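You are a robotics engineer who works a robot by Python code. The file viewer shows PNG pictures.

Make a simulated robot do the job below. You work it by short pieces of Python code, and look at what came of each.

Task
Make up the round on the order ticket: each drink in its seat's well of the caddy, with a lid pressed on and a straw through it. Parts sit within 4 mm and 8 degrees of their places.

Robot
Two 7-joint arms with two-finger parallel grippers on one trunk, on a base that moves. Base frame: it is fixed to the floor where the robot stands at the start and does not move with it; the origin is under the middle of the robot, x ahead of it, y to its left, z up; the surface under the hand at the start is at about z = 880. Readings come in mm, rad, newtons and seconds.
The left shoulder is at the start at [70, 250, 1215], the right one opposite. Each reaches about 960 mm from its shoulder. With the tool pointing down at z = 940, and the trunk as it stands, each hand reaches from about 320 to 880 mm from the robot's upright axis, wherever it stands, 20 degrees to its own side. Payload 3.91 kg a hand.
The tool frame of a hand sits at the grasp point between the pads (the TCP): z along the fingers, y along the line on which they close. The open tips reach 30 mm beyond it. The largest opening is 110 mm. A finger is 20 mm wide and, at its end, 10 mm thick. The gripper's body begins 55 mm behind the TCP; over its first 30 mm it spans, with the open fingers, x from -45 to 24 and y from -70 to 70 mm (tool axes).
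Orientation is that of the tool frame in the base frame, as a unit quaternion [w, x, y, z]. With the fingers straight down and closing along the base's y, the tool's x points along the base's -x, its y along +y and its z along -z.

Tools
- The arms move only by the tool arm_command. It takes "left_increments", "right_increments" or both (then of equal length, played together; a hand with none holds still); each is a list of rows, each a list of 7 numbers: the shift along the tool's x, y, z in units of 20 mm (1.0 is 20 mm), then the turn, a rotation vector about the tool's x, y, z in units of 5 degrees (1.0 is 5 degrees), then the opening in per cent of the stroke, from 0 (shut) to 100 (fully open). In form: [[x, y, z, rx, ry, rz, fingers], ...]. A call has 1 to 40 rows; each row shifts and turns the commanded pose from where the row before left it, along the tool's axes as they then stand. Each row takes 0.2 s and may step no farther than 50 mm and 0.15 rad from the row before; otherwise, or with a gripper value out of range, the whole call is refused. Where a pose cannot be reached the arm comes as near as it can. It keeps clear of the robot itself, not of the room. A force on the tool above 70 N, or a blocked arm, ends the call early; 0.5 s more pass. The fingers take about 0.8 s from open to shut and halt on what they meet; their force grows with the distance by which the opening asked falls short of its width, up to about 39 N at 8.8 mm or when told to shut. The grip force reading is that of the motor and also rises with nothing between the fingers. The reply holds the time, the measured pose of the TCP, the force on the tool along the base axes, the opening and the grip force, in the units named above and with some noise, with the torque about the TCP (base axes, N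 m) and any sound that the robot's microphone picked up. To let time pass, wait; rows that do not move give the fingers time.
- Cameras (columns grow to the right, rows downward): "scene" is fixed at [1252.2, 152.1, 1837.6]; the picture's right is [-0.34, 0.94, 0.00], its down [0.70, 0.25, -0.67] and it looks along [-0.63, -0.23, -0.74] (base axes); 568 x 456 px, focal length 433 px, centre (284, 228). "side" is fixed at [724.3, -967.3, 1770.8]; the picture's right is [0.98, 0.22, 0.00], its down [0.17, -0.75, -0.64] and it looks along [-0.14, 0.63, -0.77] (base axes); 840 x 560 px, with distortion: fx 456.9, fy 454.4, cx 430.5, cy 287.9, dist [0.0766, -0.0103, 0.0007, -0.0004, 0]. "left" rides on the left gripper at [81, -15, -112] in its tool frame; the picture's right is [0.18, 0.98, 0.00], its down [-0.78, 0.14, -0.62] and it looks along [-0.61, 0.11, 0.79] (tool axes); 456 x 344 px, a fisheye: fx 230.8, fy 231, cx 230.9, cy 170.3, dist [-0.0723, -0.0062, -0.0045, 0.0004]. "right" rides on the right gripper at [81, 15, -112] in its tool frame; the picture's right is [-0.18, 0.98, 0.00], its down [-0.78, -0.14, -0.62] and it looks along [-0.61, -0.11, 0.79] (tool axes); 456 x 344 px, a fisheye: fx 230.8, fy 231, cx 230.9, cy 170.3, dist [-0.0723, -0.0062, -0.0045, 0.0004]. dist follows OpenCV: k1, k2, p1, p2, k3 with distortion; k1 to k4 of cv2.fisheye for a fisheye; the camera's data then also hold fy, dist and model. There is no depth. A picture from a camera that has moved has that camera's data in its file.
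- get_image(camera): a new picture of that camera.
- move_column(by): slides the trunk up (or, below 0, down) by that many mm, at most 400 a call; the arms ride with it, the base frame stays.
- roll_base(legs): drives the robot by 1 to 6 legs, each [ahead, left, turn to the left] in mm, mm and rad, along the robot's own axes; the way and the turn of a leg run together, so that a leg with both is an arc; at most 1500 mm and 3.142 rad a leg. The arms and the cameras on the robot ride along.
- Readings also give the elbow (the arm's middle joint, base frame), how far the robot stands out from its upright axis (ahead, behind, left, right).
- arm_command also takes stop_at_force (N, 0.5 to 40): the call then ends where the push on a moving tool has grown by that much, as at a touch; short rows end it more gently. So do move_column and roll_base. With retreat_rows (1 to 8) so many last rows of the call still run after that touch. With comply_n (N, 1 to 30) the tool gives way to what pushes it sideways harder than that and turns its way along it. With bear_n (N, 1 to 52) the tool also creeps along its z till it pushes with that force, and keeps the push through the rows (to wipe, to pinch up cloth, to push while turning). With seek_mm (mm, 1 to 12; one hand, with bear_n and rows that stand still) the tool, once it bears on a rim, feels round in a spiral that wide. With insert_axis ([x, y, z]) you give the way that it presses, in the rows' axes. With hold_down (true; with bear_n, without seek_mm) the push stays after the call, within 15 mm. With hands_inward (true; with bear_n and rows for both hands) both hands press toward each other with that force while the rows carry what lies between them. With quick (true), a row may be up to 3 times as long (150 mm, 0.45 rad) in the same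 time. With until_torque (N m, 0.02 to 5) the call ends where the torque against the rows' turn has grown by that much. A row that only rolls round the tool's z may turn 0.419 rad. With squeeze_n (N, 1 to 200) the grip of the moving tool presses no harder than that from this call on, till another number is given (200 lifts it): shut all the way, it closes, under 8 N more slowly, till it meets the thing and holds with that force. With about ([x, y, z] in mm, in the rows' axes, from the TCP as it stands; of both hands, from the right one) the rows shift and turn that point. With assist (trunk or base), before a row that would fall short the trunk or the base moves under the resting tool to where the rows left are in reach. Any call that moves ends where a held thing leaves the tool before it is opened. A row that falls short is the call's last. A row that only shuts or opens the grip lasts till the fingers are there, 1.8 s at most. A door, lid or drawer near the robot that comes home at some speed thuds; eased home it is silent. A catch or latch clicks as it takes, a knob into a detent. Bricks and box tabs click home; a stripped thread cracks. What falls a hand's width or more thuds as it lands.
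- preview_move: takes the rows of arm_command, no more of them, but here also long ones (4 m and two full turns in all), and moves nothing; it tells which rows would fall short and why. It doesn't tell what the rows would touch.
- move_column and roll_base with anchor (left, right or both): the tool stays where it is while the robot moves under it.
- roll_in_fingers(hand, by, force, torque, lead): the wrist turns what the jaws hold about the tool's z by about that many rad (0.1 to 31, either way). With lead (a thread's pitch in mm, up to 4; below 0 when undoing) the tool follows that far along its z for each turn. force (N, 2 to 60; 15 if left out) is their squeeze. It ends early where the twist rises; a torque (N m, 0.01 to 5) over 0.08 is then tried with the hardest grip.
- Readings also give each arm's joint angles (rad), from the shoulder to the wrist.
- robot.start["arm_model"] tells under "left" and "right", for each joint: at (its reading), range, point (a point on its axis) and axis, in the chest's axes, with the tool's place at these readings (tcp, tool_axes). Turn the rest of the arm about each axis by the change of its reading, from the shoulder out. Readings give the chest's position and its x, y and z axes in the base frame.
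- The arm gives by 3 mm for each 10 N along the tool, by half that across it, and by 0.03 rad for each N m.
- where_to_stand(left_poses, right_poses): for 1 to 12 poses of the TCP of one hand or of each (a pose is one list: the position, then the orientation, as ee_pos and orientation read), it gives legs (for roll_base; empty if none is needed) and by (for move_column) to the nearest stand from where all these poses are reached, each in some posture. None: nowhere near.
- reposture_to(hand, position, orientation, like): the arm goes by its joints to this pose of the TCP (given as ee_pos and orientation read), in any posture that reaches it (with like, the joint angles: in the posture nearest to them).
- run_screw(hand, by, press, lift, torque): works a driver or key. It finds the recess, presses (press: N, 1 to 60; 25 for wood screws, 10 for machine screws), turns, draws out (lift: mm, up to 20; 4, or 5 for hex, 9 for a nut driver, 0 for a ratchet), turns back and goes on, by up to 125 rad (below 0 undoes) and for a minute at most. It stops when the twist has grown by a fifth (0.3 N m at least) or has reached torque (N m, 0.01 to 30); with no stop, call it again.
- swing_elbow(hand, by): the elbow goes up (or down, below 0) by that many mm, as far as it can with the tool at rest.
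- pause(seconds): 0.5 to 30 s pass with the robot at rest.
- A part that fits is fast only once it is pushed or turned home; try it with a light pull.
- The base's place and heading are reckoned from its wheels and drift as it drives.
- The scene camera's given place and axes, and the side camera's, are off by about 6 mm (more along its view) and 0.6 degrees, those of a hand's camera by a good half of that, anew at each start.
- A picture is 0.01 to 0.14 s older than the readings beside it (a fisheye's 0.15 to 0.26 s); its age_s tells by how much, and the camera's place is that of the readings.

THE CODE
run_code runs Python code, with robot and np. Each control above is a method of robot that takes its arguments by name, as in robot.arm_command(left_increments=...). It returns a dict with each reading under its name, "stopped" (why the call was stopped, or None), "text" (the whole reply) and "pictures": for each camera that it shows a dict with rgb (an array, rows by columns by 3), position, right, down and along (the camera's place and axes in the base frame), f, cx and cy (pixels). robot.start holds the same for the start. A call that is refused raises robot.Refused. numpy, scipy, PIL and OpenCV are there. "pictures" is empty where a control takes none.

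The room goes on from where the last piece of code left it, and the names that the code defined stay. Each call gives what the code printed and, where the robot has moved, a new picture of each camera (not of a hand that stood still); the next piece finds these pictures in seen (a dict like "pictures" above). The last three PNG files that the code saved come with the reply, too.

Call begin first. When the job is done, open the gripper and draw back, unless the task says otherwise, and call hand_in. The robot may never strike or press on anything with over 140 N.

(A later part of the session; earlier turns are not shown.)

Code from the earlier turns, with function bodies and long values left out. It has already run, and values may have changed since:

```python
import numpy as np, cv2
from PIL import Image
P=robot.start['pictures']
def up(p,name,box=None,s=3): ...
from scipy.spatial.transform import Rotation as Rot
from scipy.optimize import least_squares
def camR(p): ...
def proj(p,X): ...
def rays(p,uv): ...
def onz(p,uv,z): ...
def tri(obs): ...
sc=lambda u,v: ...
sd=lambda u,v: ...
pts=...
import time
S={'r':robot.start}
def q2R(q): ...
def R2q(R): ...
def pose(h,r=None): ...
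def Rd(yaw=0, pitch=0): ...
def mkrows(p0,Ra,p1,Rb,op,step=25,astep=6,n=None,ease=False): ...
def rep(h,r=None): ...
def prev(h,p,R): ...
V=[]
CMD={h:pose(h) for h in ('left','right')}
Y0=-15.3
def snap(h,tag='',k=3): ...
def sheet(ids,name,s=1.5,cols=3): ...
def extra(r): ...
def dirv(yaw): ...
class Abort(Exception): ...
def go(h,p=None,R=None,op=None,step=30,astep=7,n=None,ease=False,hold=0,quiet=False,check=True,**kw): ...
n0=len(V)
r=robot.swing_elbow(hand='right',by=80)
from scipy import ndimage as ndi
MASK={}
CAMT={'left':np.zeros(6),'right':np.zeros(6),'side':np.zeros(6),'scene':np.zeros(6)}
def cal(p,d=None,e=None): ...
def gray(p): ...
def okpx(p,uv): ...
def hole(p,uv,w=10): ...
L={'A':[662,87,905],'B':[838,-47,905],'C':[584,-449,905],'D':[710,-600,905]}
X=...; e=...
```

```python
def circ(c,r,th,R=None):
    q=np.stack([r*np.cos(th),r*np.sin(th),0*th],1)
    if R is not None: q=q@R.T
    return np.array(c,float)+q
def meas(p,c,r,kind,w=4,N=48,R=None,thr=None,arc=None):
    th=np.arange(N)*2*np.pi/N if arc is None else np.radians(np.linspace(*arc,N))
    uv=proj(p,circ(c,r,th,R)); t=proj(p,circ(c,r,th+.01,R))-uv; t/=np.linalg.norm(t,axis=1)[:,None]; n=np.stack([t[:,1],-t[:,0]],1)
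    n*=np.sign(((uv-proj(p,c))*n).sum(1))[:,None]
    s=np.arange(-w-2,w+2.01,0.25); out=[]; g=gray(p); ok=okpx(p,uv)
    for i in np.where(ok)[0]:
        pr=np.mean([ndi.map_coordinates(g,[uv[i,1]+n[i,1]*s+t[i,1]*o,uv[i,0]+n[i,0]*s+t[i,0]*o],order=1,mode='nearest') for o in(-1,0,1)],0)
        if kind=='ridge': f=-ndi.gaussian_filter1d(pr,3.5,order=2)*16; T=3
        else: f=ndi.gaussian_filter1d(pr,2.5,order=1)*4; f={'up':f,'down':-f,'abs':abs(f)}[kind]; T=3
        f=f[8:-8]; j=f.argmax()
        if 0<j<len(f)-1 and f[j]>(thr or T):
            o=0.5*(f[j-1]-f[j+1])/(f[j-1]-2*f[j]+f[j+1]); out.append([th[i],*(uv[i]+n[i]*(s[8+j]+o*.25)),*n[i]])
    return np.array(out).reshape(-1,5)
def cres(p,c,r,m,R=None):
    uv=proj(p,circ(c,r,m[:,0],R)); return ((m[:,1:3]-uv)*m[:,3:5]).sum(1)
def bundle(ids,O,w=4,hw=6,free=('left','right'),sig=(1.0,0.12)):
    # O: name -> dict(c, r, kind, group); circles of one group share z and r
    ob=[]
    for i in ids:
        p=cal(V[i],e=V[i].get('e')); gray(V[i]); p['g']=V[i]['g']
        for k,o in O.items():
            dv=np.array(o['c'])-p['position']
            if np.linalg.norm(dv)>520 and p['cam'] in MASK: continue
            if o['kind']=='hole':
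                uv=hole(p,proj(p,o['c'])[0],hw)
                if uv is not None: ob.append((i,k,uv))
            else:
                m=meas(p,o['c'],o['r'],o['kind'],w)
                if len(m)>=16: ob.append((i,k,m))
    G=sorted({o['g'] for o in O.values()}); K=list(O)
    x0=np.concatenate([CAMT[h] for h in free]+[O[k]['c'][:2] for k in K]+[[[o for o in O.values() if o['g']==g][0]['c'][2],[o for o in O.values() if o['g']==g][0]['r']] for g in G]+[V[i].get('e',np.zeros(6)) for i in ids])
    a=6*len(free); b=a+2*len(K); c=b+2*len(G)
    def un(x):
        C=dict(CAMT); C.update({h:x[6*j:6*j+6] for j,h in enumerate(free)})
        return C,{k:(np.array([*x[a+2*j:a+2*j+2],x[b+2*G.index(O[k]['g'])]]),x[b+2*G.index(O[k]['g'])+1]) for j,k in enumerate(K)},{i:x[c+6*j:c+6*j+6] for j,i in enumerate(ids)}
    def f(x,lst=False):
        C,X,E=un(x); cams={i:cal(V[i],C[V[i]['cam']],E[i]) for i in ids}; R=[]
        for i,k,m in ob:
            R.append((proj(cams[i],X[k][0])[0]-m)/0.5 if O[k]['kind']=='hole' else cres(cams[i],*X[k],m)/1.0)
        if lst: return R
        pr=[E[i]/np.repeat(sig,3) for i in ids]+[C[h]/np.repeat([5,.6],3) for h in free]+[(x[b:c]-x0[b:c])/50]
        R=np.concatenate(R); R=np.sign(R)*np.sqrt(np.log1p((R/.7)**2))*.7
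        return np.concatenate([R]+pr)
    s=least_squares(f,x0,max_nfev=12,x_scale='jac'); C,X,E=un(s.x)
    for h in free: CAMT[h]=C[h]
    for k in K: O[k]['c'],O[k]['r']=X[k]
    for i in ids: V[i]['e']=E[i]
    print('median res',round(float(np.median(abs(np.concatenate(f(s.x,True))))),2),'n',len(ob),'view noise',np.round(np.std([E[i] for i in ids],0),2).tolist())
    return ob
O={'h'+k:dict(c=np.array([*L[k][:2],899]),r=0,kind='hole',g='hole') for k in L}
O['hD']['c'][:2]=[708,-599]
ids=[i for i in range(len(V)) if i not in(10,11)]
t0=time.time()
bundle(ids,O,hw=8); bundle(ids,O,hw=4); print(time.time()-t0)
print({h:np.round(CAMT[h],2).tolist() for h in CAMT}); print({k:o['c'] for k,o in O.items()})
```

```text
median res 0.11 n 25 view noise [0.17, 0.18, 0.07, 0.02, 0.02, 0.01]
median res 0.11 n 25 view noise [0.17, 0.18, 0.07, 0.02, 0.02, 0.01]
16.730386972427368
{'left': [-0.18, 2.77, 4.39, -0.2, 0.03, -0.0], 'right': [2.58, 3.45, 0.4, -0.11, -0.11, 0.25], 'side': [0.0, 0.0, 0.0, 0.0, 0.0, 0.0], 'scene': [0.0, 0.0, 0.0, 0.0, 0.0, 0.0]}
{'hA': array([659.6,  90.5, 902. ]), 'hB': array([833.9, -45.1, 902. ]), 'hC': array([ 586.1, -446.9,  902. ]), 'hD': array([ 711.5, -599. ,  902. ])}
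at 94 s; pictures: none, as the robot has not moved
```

```python
sh=np.array([0,2.5,-5])
for k,c in {'green':[540.7,156,971],'blue':[565,-203.7,971],'orange':[700,-60.4,971],'pink':[739,-435,971],'latte':[677,-746,971]}.items(): O[k]=dict(c=c+sh,r=45,kind='ridge',g='rim')
for k,c in {'w1':[476.6,-13.7,919],'w2':[447.5,-119.7,919],'w3':[418.8,-225.8,919],'w4':[390.5,-331.8,919]}.items(): O[k]=dict(c=c+sh,r=37,kind='up',g='well')
for k in 'ABCD': O['l'+k]=dict(c=np.array([*O['h'+k]['c'][:2],890]),r=48,kind='down',g='lid')
def over(p,circs,s=3,box=None,pts=[],raw=False,col=(255,255,0)):
    q=p if raw else cal(p,e=p.get('e')); im=cv2.resize(p['rgb'],None,fx=s,fy=s,interpolation=cv2.INTER_CUBIC)
    for cc in circs:
        for u in proj(q,circ(cc[0],cc[1],np.arange(40)*np.pi/20,cc[2] if len(cc)>2 else None)):
            if abs(u).max()<2000: cv2.circle(im,tuple(np.round(((u+.5)*s-.5)*16).astype(int).tolist()),16,col,-1,cv2.LINE_AA,4)
    for X in pts:
        u=proj(q,X)[0]; cv2.drawMarker(im,tuple(np.round((u+.5)*s-.5).astype(int).tolist()),(255,0,0),cv2.MARKER_CROSS,9,1)
    if box: im=im[int(box[1]*s):int(box[3]*s),int(box[0]*s):int(box[2]*s)]
    return im
def save(name,*ims,v=False): Image.fromarray((np.vstack if v else np.hstack)(ims)).save(name)
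t0=time.time()
for w in (6,3,2): ob=bundle(ids,O,w=w,hw=4)
print(time.time()-t0)
print({h:np.round(CAMT[h],2).tolist() for h in CAMT})
for k,o in O.items(): print(k,o['c'],round(o['r'],1),sum(x[1]==k for x in ob))
cs=[(o['c'],o['r']) for o in O.values()]
save('a.png',*[over(V[i],cs,3,(0,0,456,220)) for i in (2,8)],v=True); save('b.png',*[over(V[i],cs,3,(0,0,456,220)) for i in (14,19)],v=True)
```

```text
median res 0.14 n 145 view noise [0.36, 0.43, 0.47, 0.04, 0.04, 0.04]
median res 0.14 n 144 view noise [0.37, 0.45, 0.48, 0.04, 0.04, 0.04]
median res 0.13 n 144 view noise [0.37, 0.46, 0.47, 0.04, 0.04, 0.04]
62.304890394210815
{'left': [-0.55, 2.24, 4.48, -0.25, 0.18, -0.25], 'right': [2.19, 4.09, 0.44, -0.03, -0.13, 0.31], 'side': [0.0, 0.0, 0.0, 0.0, 0.0, 0.0], 'scene': [0.0, 0.0, 0.0, 0.0, 0.0, 0.0]}
hA [659.6  90.5 901.7] -0.0 11
hB [834.5 -44.3 901.7] -0.0 5
hC [ 585.8 -447.6  901.7] -0.0 5
hD [ 711.4 -600.1  901.7] -0.0 4
green [536.8 158.3 966.3] 44.8 9
blue [ 566.3 -203.9  966.3] 44.8 13
orange [698.8 -58.2 966.3] 44.8 13
pink [ 737.7 -430.6  966.3] 44.8 8
latte [ 677.1 -742.9  966.3] 44.8 2
w1 [474.4 -13.  913.3] 38.7 10
w2 [ 446.5 -119.6  913.3] 38.7 11
w3 [ 418.8 -226.   913.3] 38.7 10
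w4 [ 390.8 -332.4  913.3] 38.7 10
lA [659.7  90.7 891.3] 48.1 11
lB [834.5 -44.5 891.3] 48.1 6
lC [ 585.9 -447.8  891.3] 48.1 10
lD [ 711.8 -600.   891.3] 48.1 6
at 94 s; pictures: a.png, b.png
```

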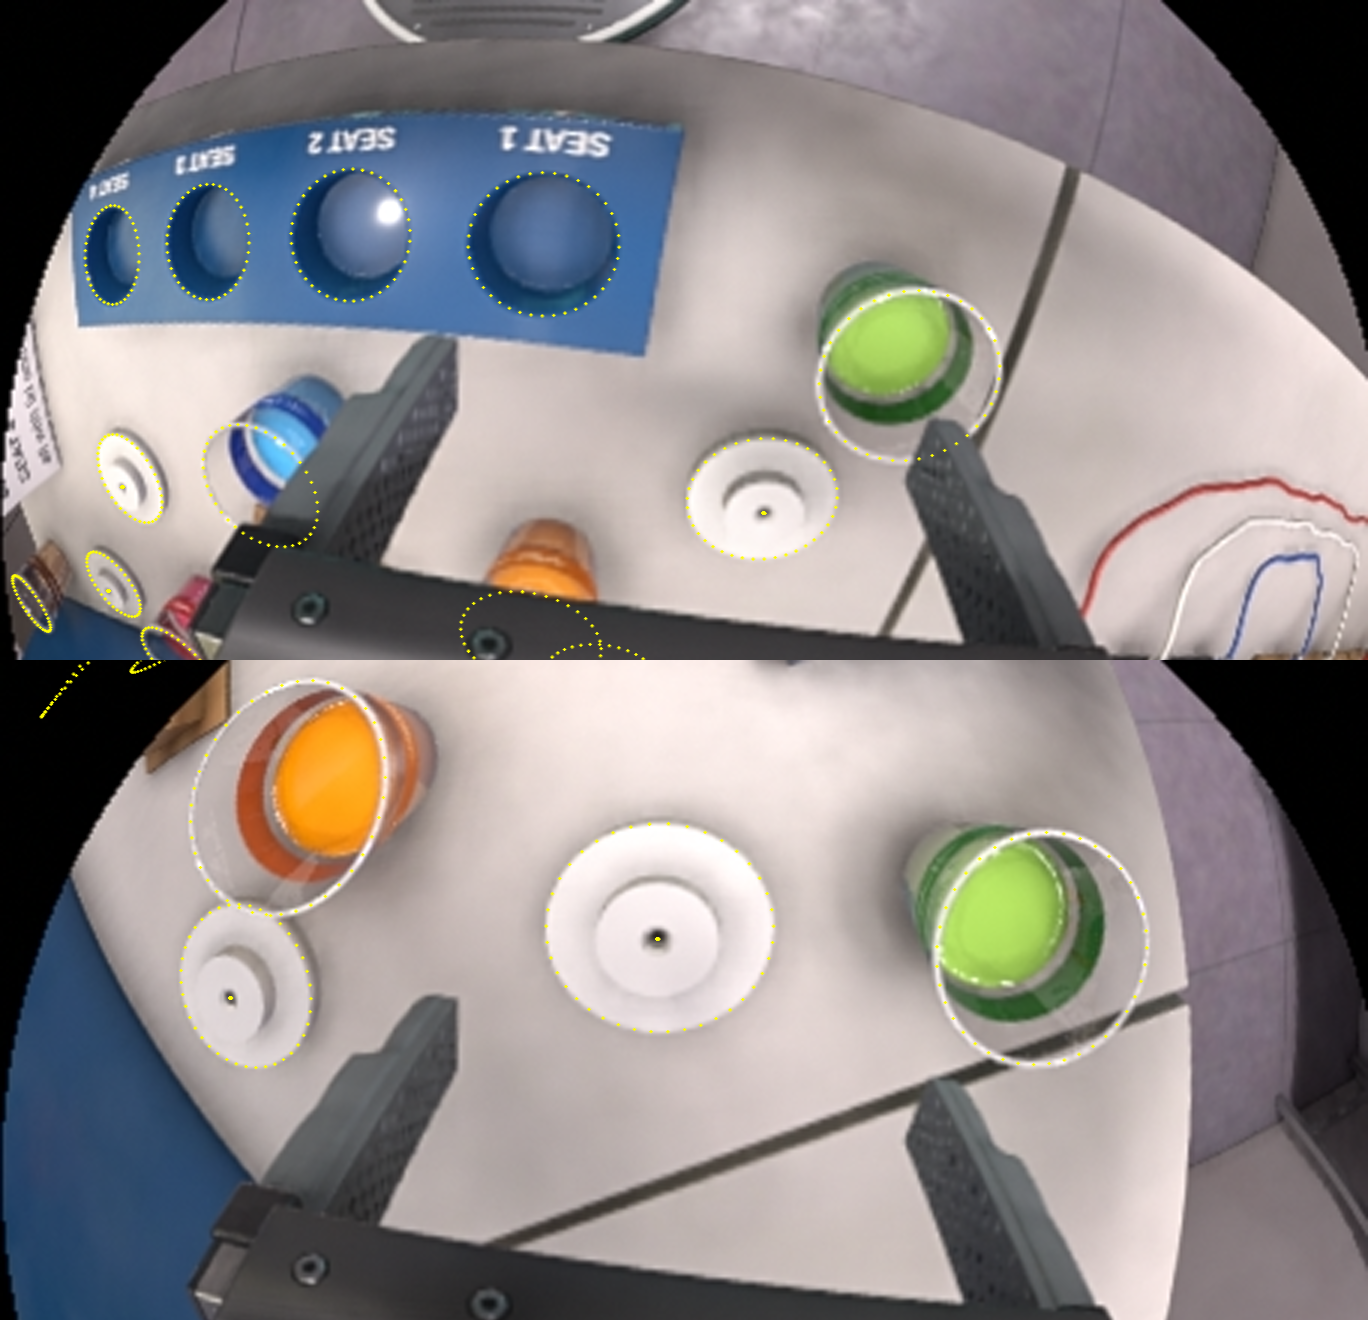

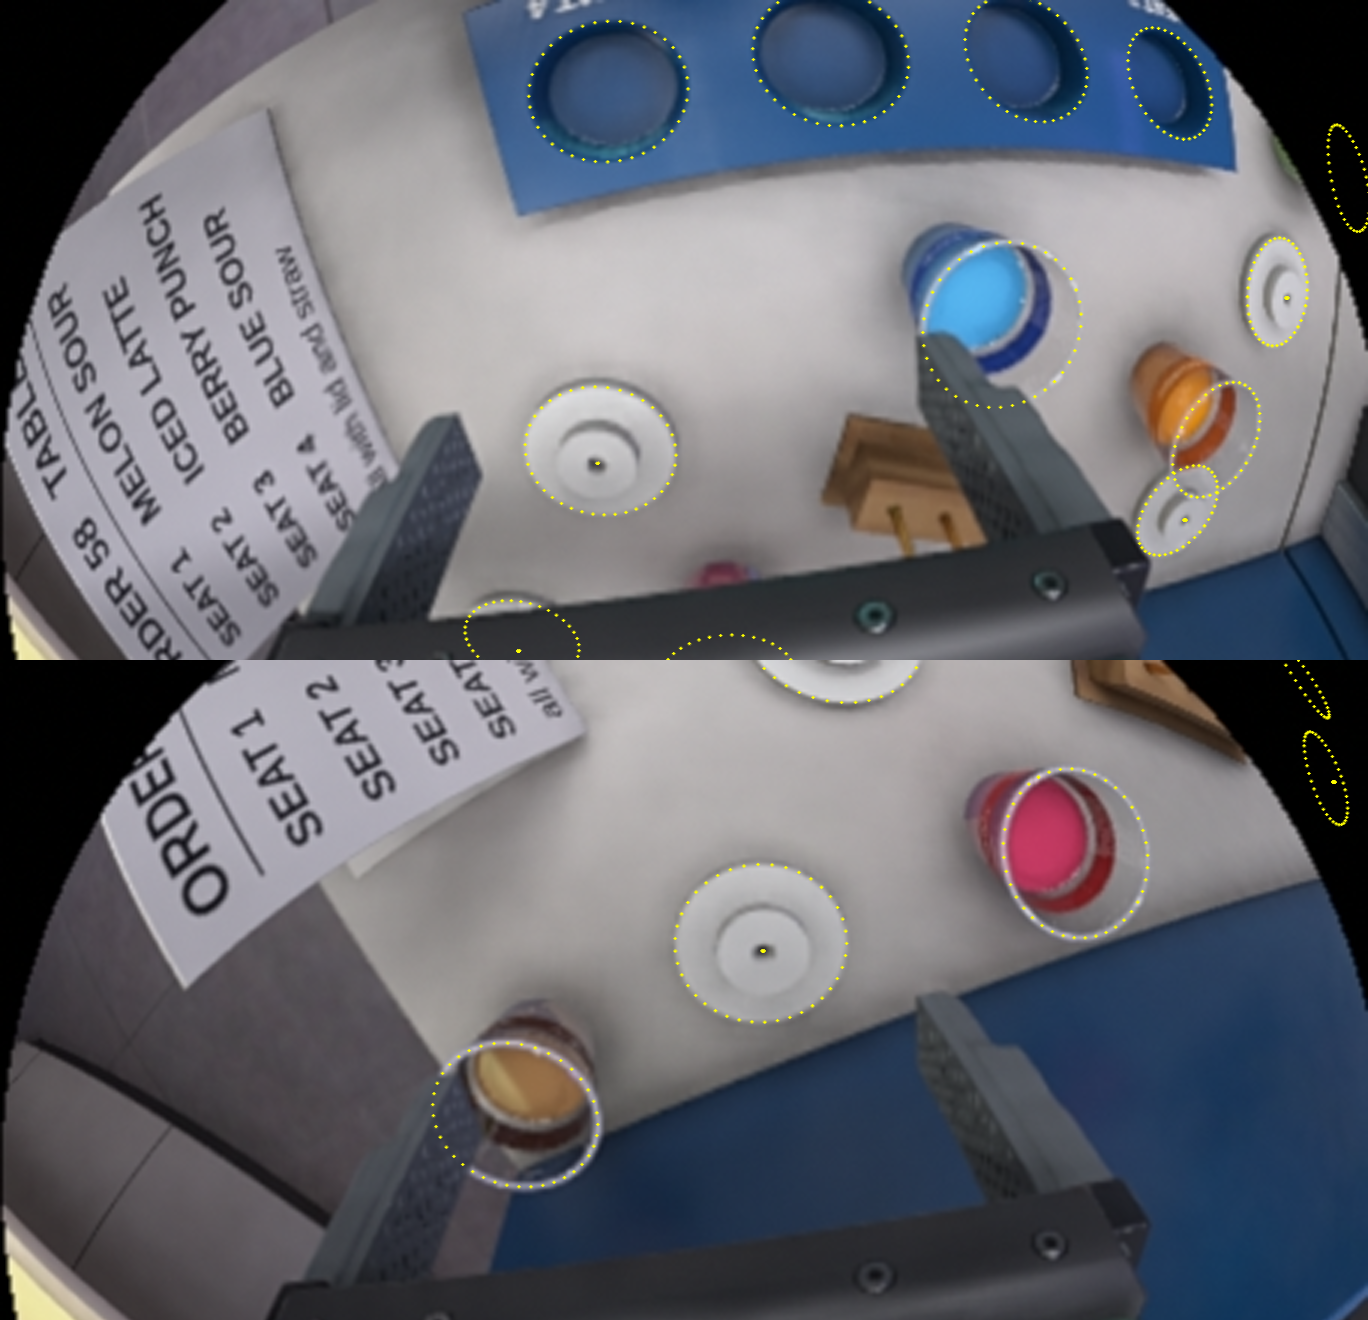

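```python
ids=list(range(len(V)))
for w in (4,2): ob=bundle(ids,O,w=w,hw=4)
print({h:np.round(CAMT[h],2).tolist() for h in CAMT})
for k,o in O.items(): print(k,o['c'],round(o['r'],1),sum(x[1]==k for x in ob))
def regfixed(p,O,ws=(6,3,2)):
    h=p['cam']
    for w in ws:
        q=cal(p); ms=[(o,meas(q,o['c'],o['r'],o['kind'],w)) for o in O.values() if o['kind']!='hole']
        f=lambda d:np.concatenate([cres(cal(p,d),o['c'],o['r'],m) for o,m in ms if len(m)]+[d/np.repeat([20,2],3)])
        s=least_squares(f,CAMT[h],loss='cauchy',f_scale=0.4); CAMT[h]=s.x
    print(h,np.round(s.x,2).tolist(),np.median(abs(s.fun)))
PS=dict(P['side'],cam='side'); PC=dict(P['scene'],cam='scene')
regfixed(PS,O); regfixed(PC,{k:o for k,o in O.items() if k not in('latte','pink','lB','lD')})
cs=[(o['c'],o['r']) for o in O.values()]
save('a.png',over(PS,cs,3,(280,130,620,550)))
for k,(a,b) in pts.items():
    if k[0] in 'sct': print(k,*tri([(cal(PC),sc(*a)),(cal(PS),sd(*b))]))
cA=O['lA']['c']; cO=O['orange']['c']
save('b.png',over(V[11],[(cA,48),(cA-[0,0,10],48),(cA+[0,0,12],25),(cA,25),([*cO[:2],881],30),(cO,45)],5,(90,0,330,140)))
```

```text
median res 0.14 n 158 view noise [0.35, 0.46, 0.48, 0.03, 0.04, 0.04]
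median res 0.14 n 156 view noise [0.35, 0.48, 0.48, 0.04, 0.04, 0.04]
{'left': [-0.4, 1.33, 4.8, -0.33, 0.16, -0.27], 'right': [2.21, 3.66, 0.8, -0.05, -0.13, 0.3], 'side': [0.0, 0.0, 0.0, 0.0, 0.0, 0.0], 'scene': [0.0, 0.0, 0.0, 0.0, 0.0, 0.0]}
hA [659.5  90.5 901.5] -0.0 12
hB [834.3 -44.3 901.5] -0.0 6
hC [ 585.8 -447.5  901.5] -0.0 6
hD [ 711.3 -599.8  901.5] -0.0 4
green [536.7 158.3 965.8] 44.7 10
blue [ 566.3 -203.9  965.8] 44.7 15
orange [698.7 -58.2 965.8] 44.7 15
pink [ 737.7 -430.5  965.8] 44.7 9
latte [ 677.1 -742.7  965.8] 44.7 2
w1 [474.4 -13.  912.8] 38.7 10
w2 [ 446.5 -119.6  912.8] 38.7 11
w3 [ 418.8 -226.   912.8] 38.7 10
w4 [ 390.8 -332.4  912.8] 38.7 10
lA [659.6  90.7 891.3] 48.1 12
lB [834.2 -44.4 891.3] 48.1 7
lC [ 585.9 -447.7  891.3] 48.1 11
lD [ 711.7 -599.7  891.3] 48.1 6
side [0.78, 4.14, 1.75, 0.17, -0.14, -0.52] 0.1261477484290455
scene [0.64, 1.67, -0.64, -0.2, -0.05, -0.57] 0.19305023121933407
straw1 [ 677.4 -289.7 1044.8] [0.3620478156323716, 0.36570095658668206]
straw2 [ 698.8 -260.1 1045.1] [0.6018301750901136, 0.6042502021842932]
straw3 [ 718.9 -230.3 1045.7] [0.30239985452428786, 0.30765132534287704]
straw4 [ 740.  -201.3 1045.4] [0.5191519625069371, 0.5224748592684922]
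sb1 [ 679.3 -290.   930.6] [0.3885363871531654, 0.39341079498693965]
sb4 [ 741.9 -201.9  929.6] [0.7230860425969503, 0.7262939973273589]
cad1 [426.5  60.3 913.3] [0.21896817971730553, 0.24869099169101982]
cad2 [542.   30.6 914.4] [0.8033902597194227, 0.8104072473644535]
cad3 [ 428.  -402.1  912.9] [1.8440241077238386, 1.8451408453342553]
cad4 [ 313.1 -371.1  913.8] [0.07864070356622327, 0.11074199652552486]
cad2b [539.6  30.6 883.3] [1.1727262763047797, 1.1777421320899661]
cad3b [ 428.  -404.3  887.1] [1.099884630111279, 1.1019213607417548]
tick [ 554.5 -590.9  883.8] [1.27370694248445, 1.274086340476996]
at 94 s; pictures: a.png, b.png
```

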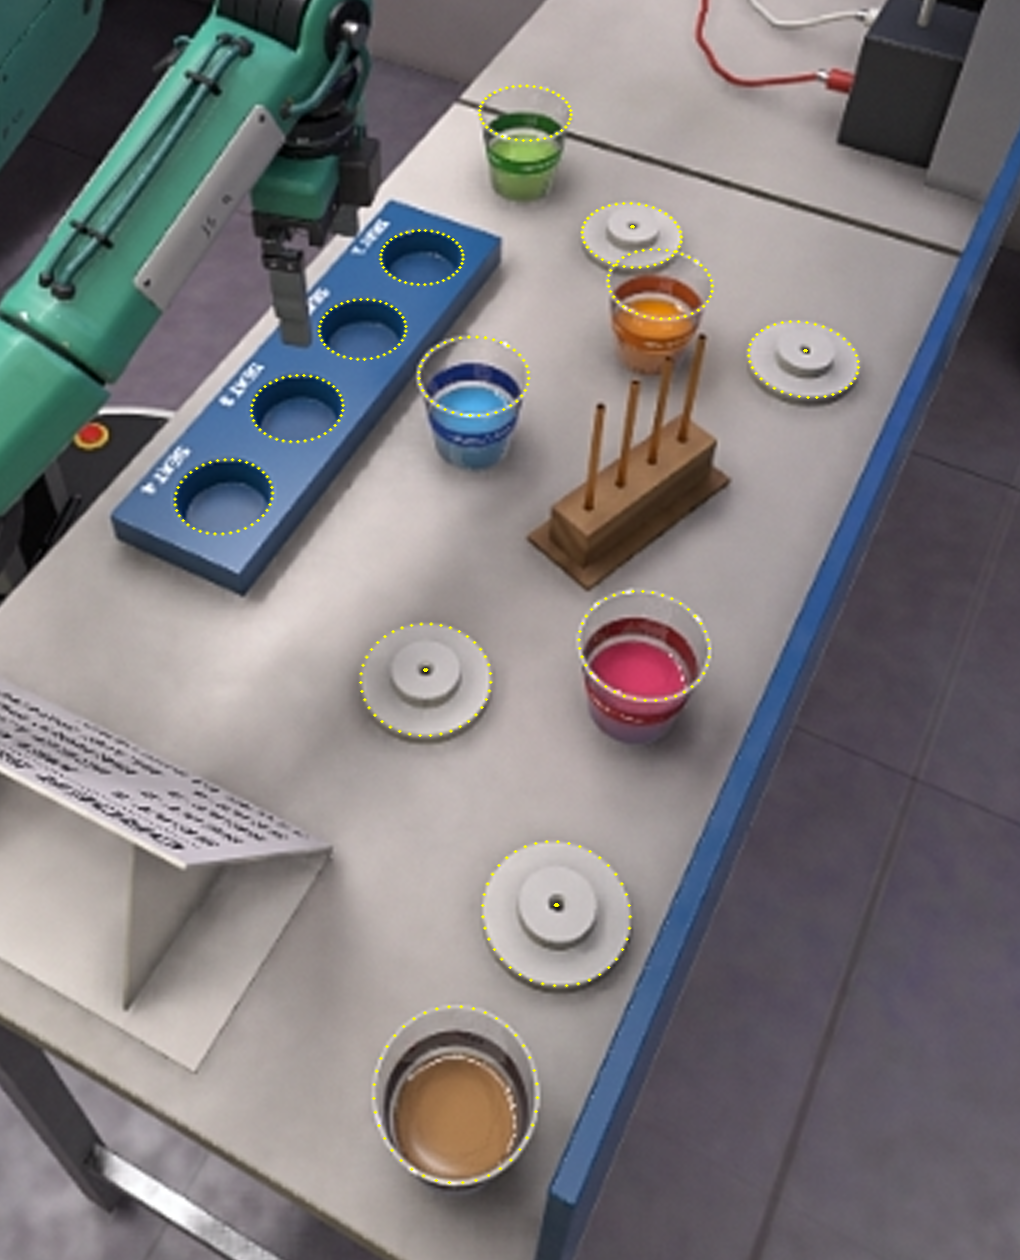

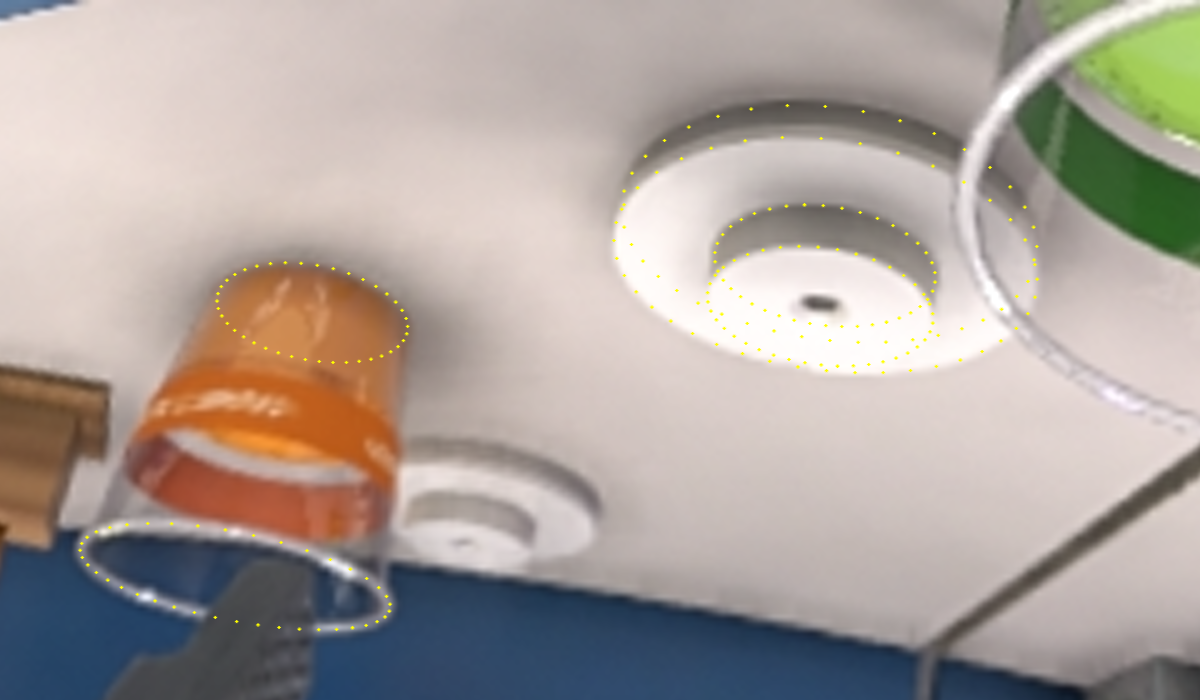

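```python
cv=lambda i:cal(V[i],e=V[i].get('e'))
U=dirv(-14.7); W=dirv(75.3)
b=np.vstack([onz(cv(19),np.array([(1320,220),(920,360),(620,480)])/3,880.5),onz(cv(14),np.array([(1280,550),(1150,592)])/3,880.5)])
print(b, b@U)
print({k:(round(o['c']@U),round(o['c']@W)) for k,o in O.items() if k[0]!='h'})
for z in (1040,1060,1080): print(z,onz(cal(PS),[sd(552,1185),sd(985,160)],z)@U,onz(cal(PC),[sc(0,365),sc(1055,1058)],z)@U)
print('ticket',tri([(cal(PC),sc(184,194)),(cal(PS),sd(185,866)),(cv(19),(186/3,327/3))]),tri([(cal(PS),(197,343)),(cv(13),(127/1.4,23/1.4))]))
AM=robot.start['arm_model']
def fk(h,r=None):
    r=r or S['r']; m=AM[h]; q=np.array(r[h+'_joint angles'])-m['at']; T=np.eye(4); pts=[]
    for a,p,d in zip(m['axis'],m['point'],q):
        pts.append(T[:3,:3]@p+T[:3,3]); Ri=Rot.from_rotvec(np.array(a)*d).as_matrix(); Ti=np.eye(4); Ti[:3,:3]=Ri; Ti[:3,3]=p-Ri@p; T=T@Ti
    pts.append(T[:3,:3]@m['tcp']+T[:3,3])
    return np.array(pts)@np.array(r['chest axes'])+r['chest position']
print(fk('right'),pose('right')[0])
PSn=dict(seen['side'],cam='side'); PCn=dict(seen['scene'],cam='scene')
up(PSn,'a.png',(340,100,500,280),6); up(PCn,'b.png',(160,80,280,220),7)
```

```text
[[ 921.9 -127.7  880.5]
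 [ 816.  -551.8  880.5]
 [ 763.5 -756.7  880.5]
 [ 996.4  142.9  880.5]
 [ 942.6  -66.8  880.5]] [924.2 929.3 930.6 927.6 928.7]
{'green': (479, 289), 'blue': (600, -54), 'orange': (691, 121), 'pink': (823, -229), 'latte': (843, -547), 'w1': (462, 108), 'w2': (462, -2), 'w3': (462, -112), 'w4': (462, -222), 'lA': (615, 255), 'lB': (818, 169), 'lC': (680, -284), 'lD': (841, -399)}
1040 [913.2 897.7] [867.9 865.7]
1060 [914.1 899.1] [875.5 873.4]
1080 [915.1 900.4] [883.2 881.2]
ticket (array([ 525.5, -705. , 1092.9]), [0.33243152079517946, 0.3514317626606187, 0.6057749959820216]) (array([ 234.3, -627.9, 1089.4]), [0.506064596110342, 0.5060663147372011])
[[  80.2 -314.6 1352.2]
 [  60.1 -387.5 1352.5]
 [ 155.2 -460.7 1349. ]
 [ 389.1 -615.6 1339.5]
 [ 448.7 -511.7 1333. ]
 [ 536.  -276.  1320.9]
 [ 536.  -276.3 1265.9]
 [ 536.3 -276.9 1130.9]] [ 539.9 -279.3 1130.2]
at 94 s; pictures: a.png, b.png
```

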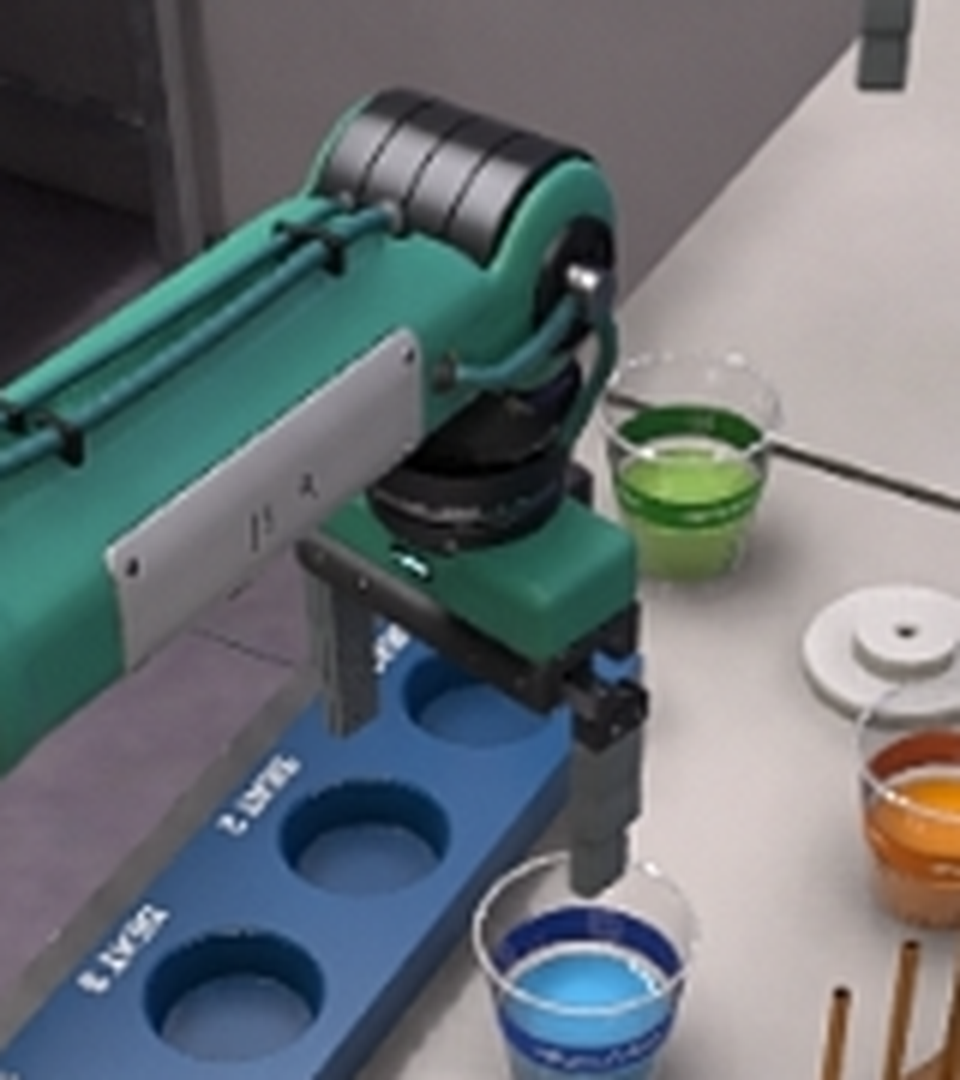

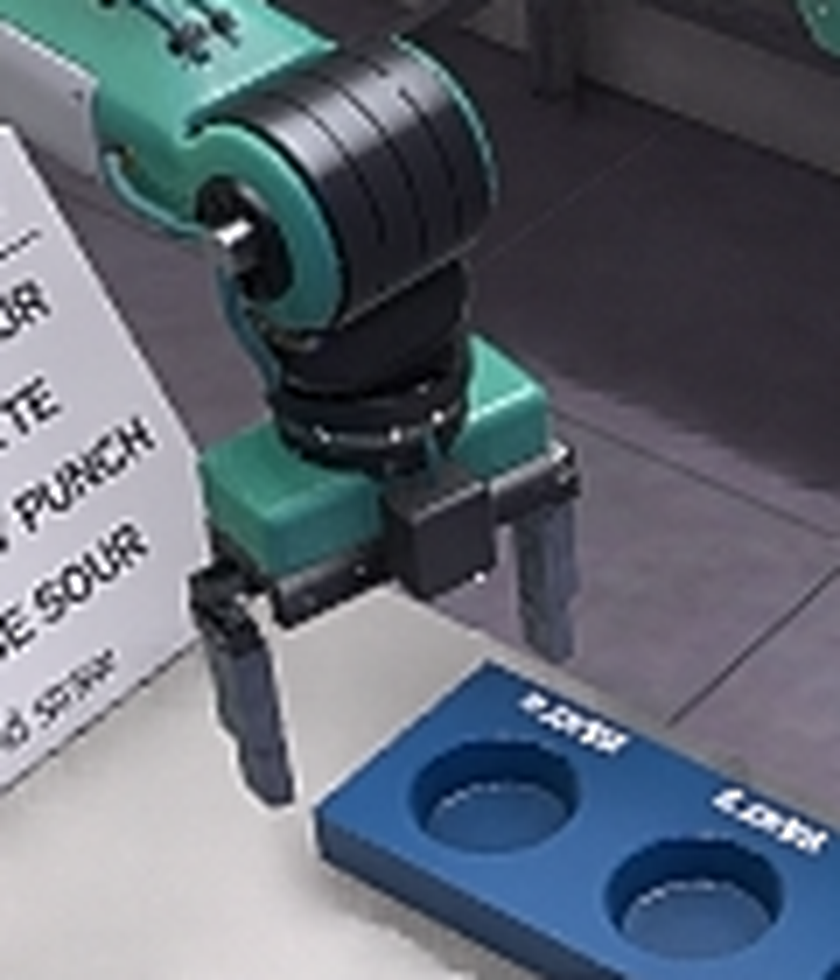

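```python
def uv2(u,v,z): return U*u+W*v+np.array([0,0,z])
def fine(h,p,R=None,tol=0.6,it=3,axes=(1,1,1),**kw):
    p=np.array(p,float)
    for _ in range(it):
        q,Rq=pose(h); e=(p-q)*axes
        dr=np.zeros(3) if R is None else Rot.from_matrix(R@Rq.T).as_rotvec()
        if np.linalg.norm(e)<tol and np.degrees(np.linalg.norm(dr))<0.3: break
        if np.linalg.norm(e)>8: raise Abort('fine: far')
        go(h,CMD[h][0]+e,Rot.from_rotvec(dr).as_matrix()@CMD[h][1],n=1,hold=1,quiet=True,check=False,**kw)
    q,Rq=pose(h); print('fine',h,'at',q,'off',q-p,'tilt',np.round(np.degrees(Rq[:2,2]),2).tolist(),'F',np.array(S['r'][h+'_wrist_force']))
def rel(h,d,**kw): return go(h,CMD[h][0]+np.array(d,float),**kw)
def fitc(p,c,r,kind,free='xy',ws=(5,2,2),arc=None,R=None,quiet=False,N=72):
    q=cal(p,e=p.get('e')); gray(p); q['g']=p['g']; x=np.array([*c,r],float); ix=['xyzr'.index(a) for a in free]
    for w in ws:
        m=meas(q,x[:3],x[3],kind,w,N=N,arc=arc,R=R)
        def f(d):
            y=x.copy(); y[ix]+=d; return cres(q,y[:3],y[3],m,R)
        s=least_squares(f,np.zeros(len(ix)),loss='cauchy',f_scale=0.4); x[ix]+=s.x
    if not quiet: print('  fit',x,'n',len(m),'res',round(float(np.median(abs(s.fun))),2))
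    return x
go('right',[600,-400,1150],Rd(30))
g=O['green']['c']
go('left',[g[0],g[1],1030],Rd(30)); fine('left',[g[0],g[1],1030],Rd(30))
i=snap('left'); fitc(V[i],g,44.7,'ridge'); fitc(V[i],g,44.7,'ridge','xyz')
save('a.png',over(V[i],[(g,44.7)],3,(0,0,456,230)))
print('board top',tri([(cv(0),(30/2,385/2)),(cal(PS),sd(552,1185))]))
```

```text
right t 95.4 p [ 599.2 -400.1 1150.5] err [-0.8 -0.1  0.5] rot err [-0.09, 0.33, 0.27] F [-0.7 -0.1  0.5] T [0.01, 0.03, 0.02] open 110.0 grip 0.1 elb [ 344.8 -673.6 1349.3] stop None
left t 97.1 p [ 538.6  157.1 1026.8] err [ 1.9 -1.2 -3.2] rot err [0.1, 0.5, 0.13] F [ 0.6 -0.2 -1.3] T [-0.03, 0.0, 0.01] open 110.1 grip 0.0 elb [ 321.1  456.4 1260.7] stop None
fine left at [ 536.4  158.5 1030.1] off [-0.3  0.2  0.1] tilt [0.19, 0.17] F [ 0.2 -0.1  0.4]
  fit [536.7 158.8 965.8  44.7] n 72 res 0.33
  fit [537.  159.  964.5  44.7] n 72 res 0.07
board top (array([ 735.6, -826.1, 1176.6]), [1.7449191327020284, 1.744891672517646])
at 99 s; pictures: scene, right, left, side, a.png
```

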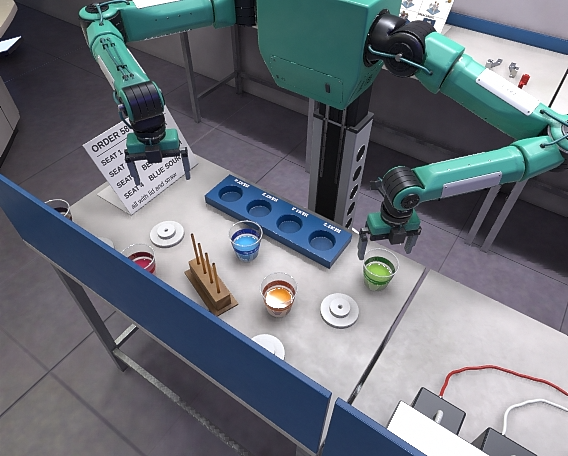

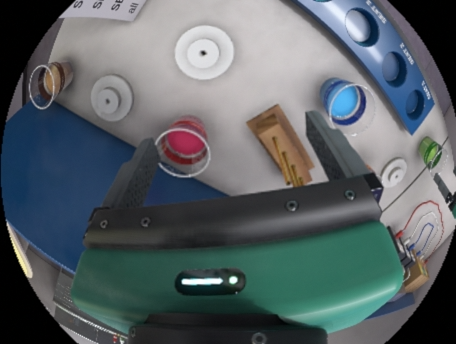

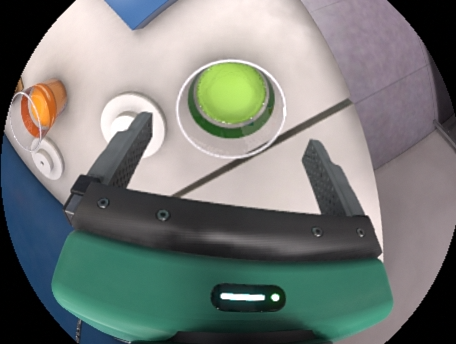

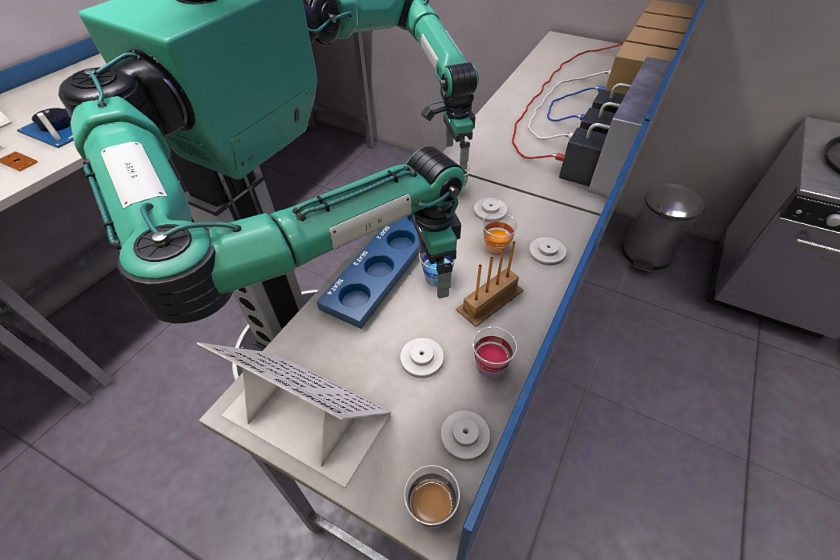

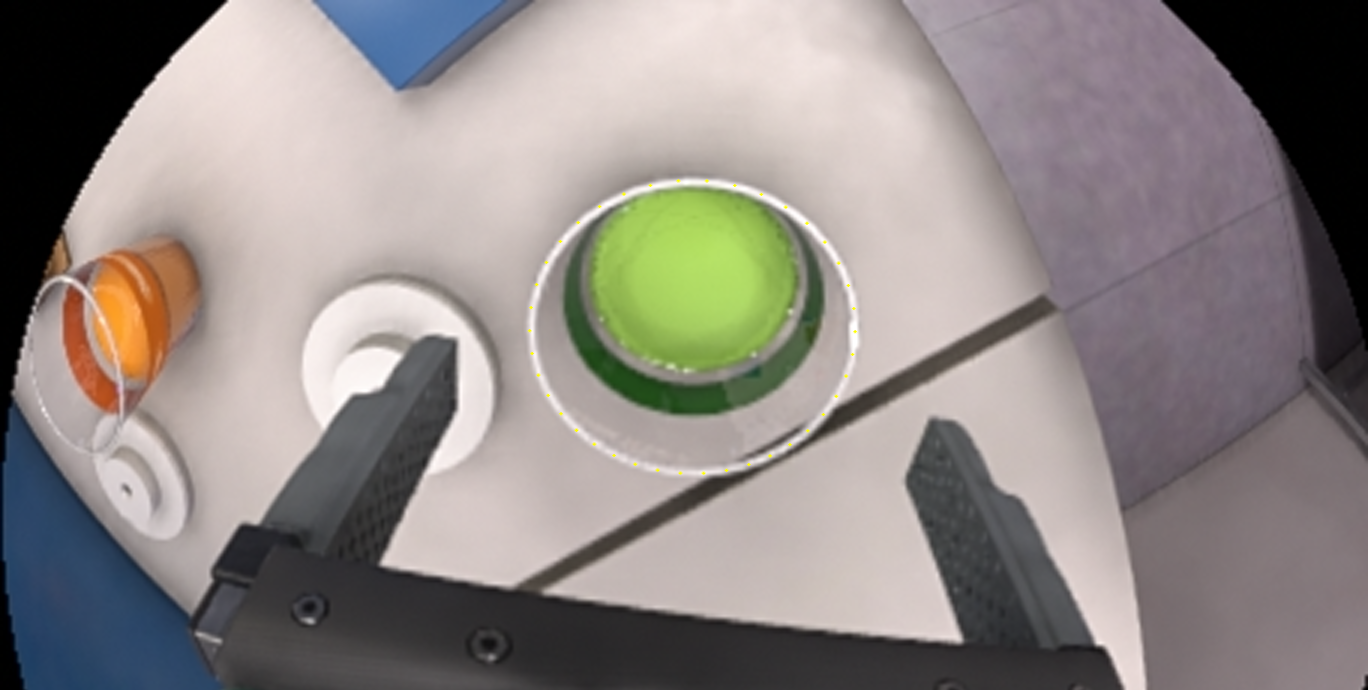

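```python
def tips(p,o=55):
    t,R=p['tcp']; return [t+R@np.array([a,b,30]) for a in(-10,10) for b in(-o,o)]
rel('left',[0,0,-75],step=10,stop_at_force=4); fine('left',[g[0],g[1]+.3,955],Rd(30))
i=snap('left'); x=fitc(V[i],g,44.7,'ridge','xyz')
save('a.png',over(V[i],[(x[:3],44.7)],3,(0,0,456,230),pts=tips(V[i])))
```

```text
left t 102.8 p [537.5 159.9 954.6] err [ 2.   0.9 -3.1] rot err [-0.17, 0.19, 0.28] F [-2.2  0.4 -0.1] T [0.01, 0.0, -0.01] open 110.1 grip 0.1 elb [ 313.3  449.3 1224.3] stop None
fine left at [536.8 157.5 955.4] off [ 0.1 -1.1  0.4] tilt [0.0, 0.0] F [-0.4 -0.2 -0.5]
  fit [537.2 157.9 964.6  44.7] n 38 res 0.24
at 105 s; pictures: scene, left, side, a.png
```

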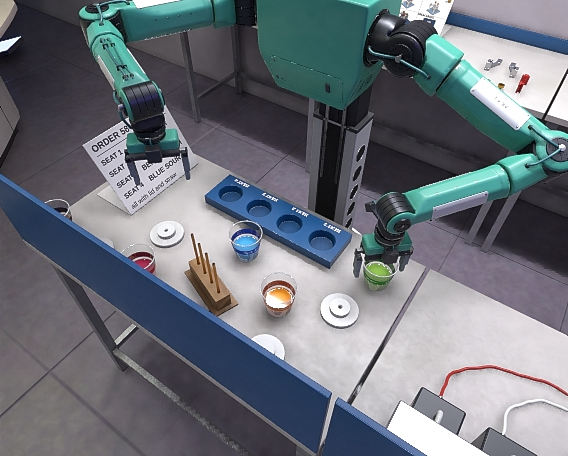

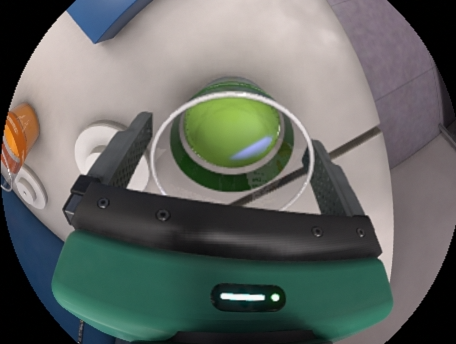

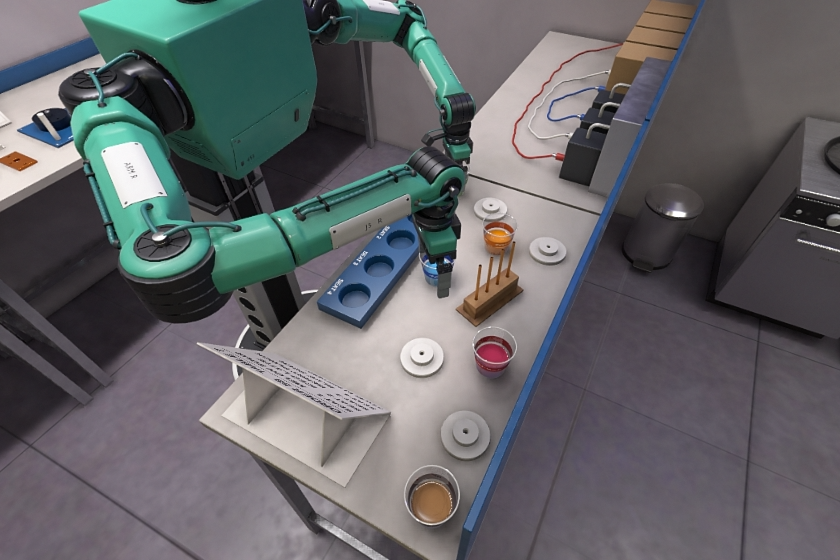

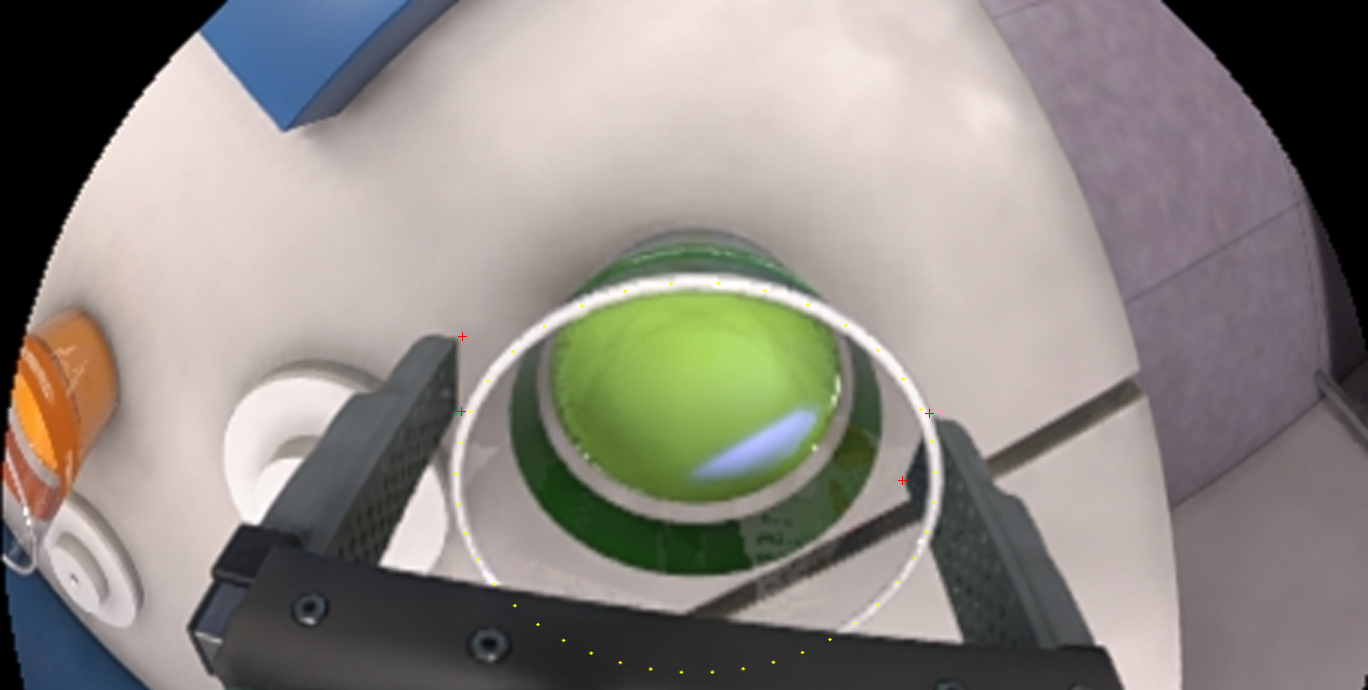

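```python
def intool(p,X):
    t,R=p['tcp']; return R.T@(np.array(X[:3])-t)
def fw(h,s=1.0):
    r=robot.pause(seconds=s); S['r']=r; return np.array(r[h+'_wrist_force'])
print(fw('left'))
go('left',op=0,n=1,hold=3,squeeze_n=10)
rel('left',[0,0,25],step=6,ease=True); print(fw('left'))
i=snap('left'); rep('left'); x=fitc(V[i],pose('left')[0]+[0,0,9.5],44.7,'ridge','xyz'); print(intool(V[i],x))
save('a.png',over(V[i],[(x[:3],44.7),(x[:3]-[0,0,85],30)],3,(0,0,456,230)))
```

```text
[ 0.4 -0.8 -1.2]
left t 109.0 p [536.7 157.7 955.5] err [ 2.  -0.1 -2. ] rot err [-0.28, 0.16, 0.11] F [-0.4 -0.2  1. ] T [0.01, -0.01, 0.01] open 84.6 grip 9.1 elb [ 314.3  450.6 1222.6] stop None
left t 110.9 p [537.1 158.2 978.9] err [ 2.4  0.4 -3.6] rot err [-0.28, 0.16, 0.11] F [-0.3 -0.1 -2.4] T [0.02, -0.01, -0.03] open 84.0 grip 6.5 elb [ 316.9  451.  1236.9] stop None
[ 0.7  0.7 -1.2]
left t 112.9 p [537.  158.1 978.8] err [ 2.3  0.3 -3.7] rot err [-0.28, 0.16, 0.11] F [ 0.1  0.2 -0.9] T [-0.01, -0.02, 0.01] open 84.0 grip 6.6 elb [ 316.9  451.  1236.9] stop None
  fit [537.8 157.9 986.9  44.7] n 12 res 1.09
[-0.6 -0.6 -8.1]
at 113 s; pictures: scene, left, side, a.png
```

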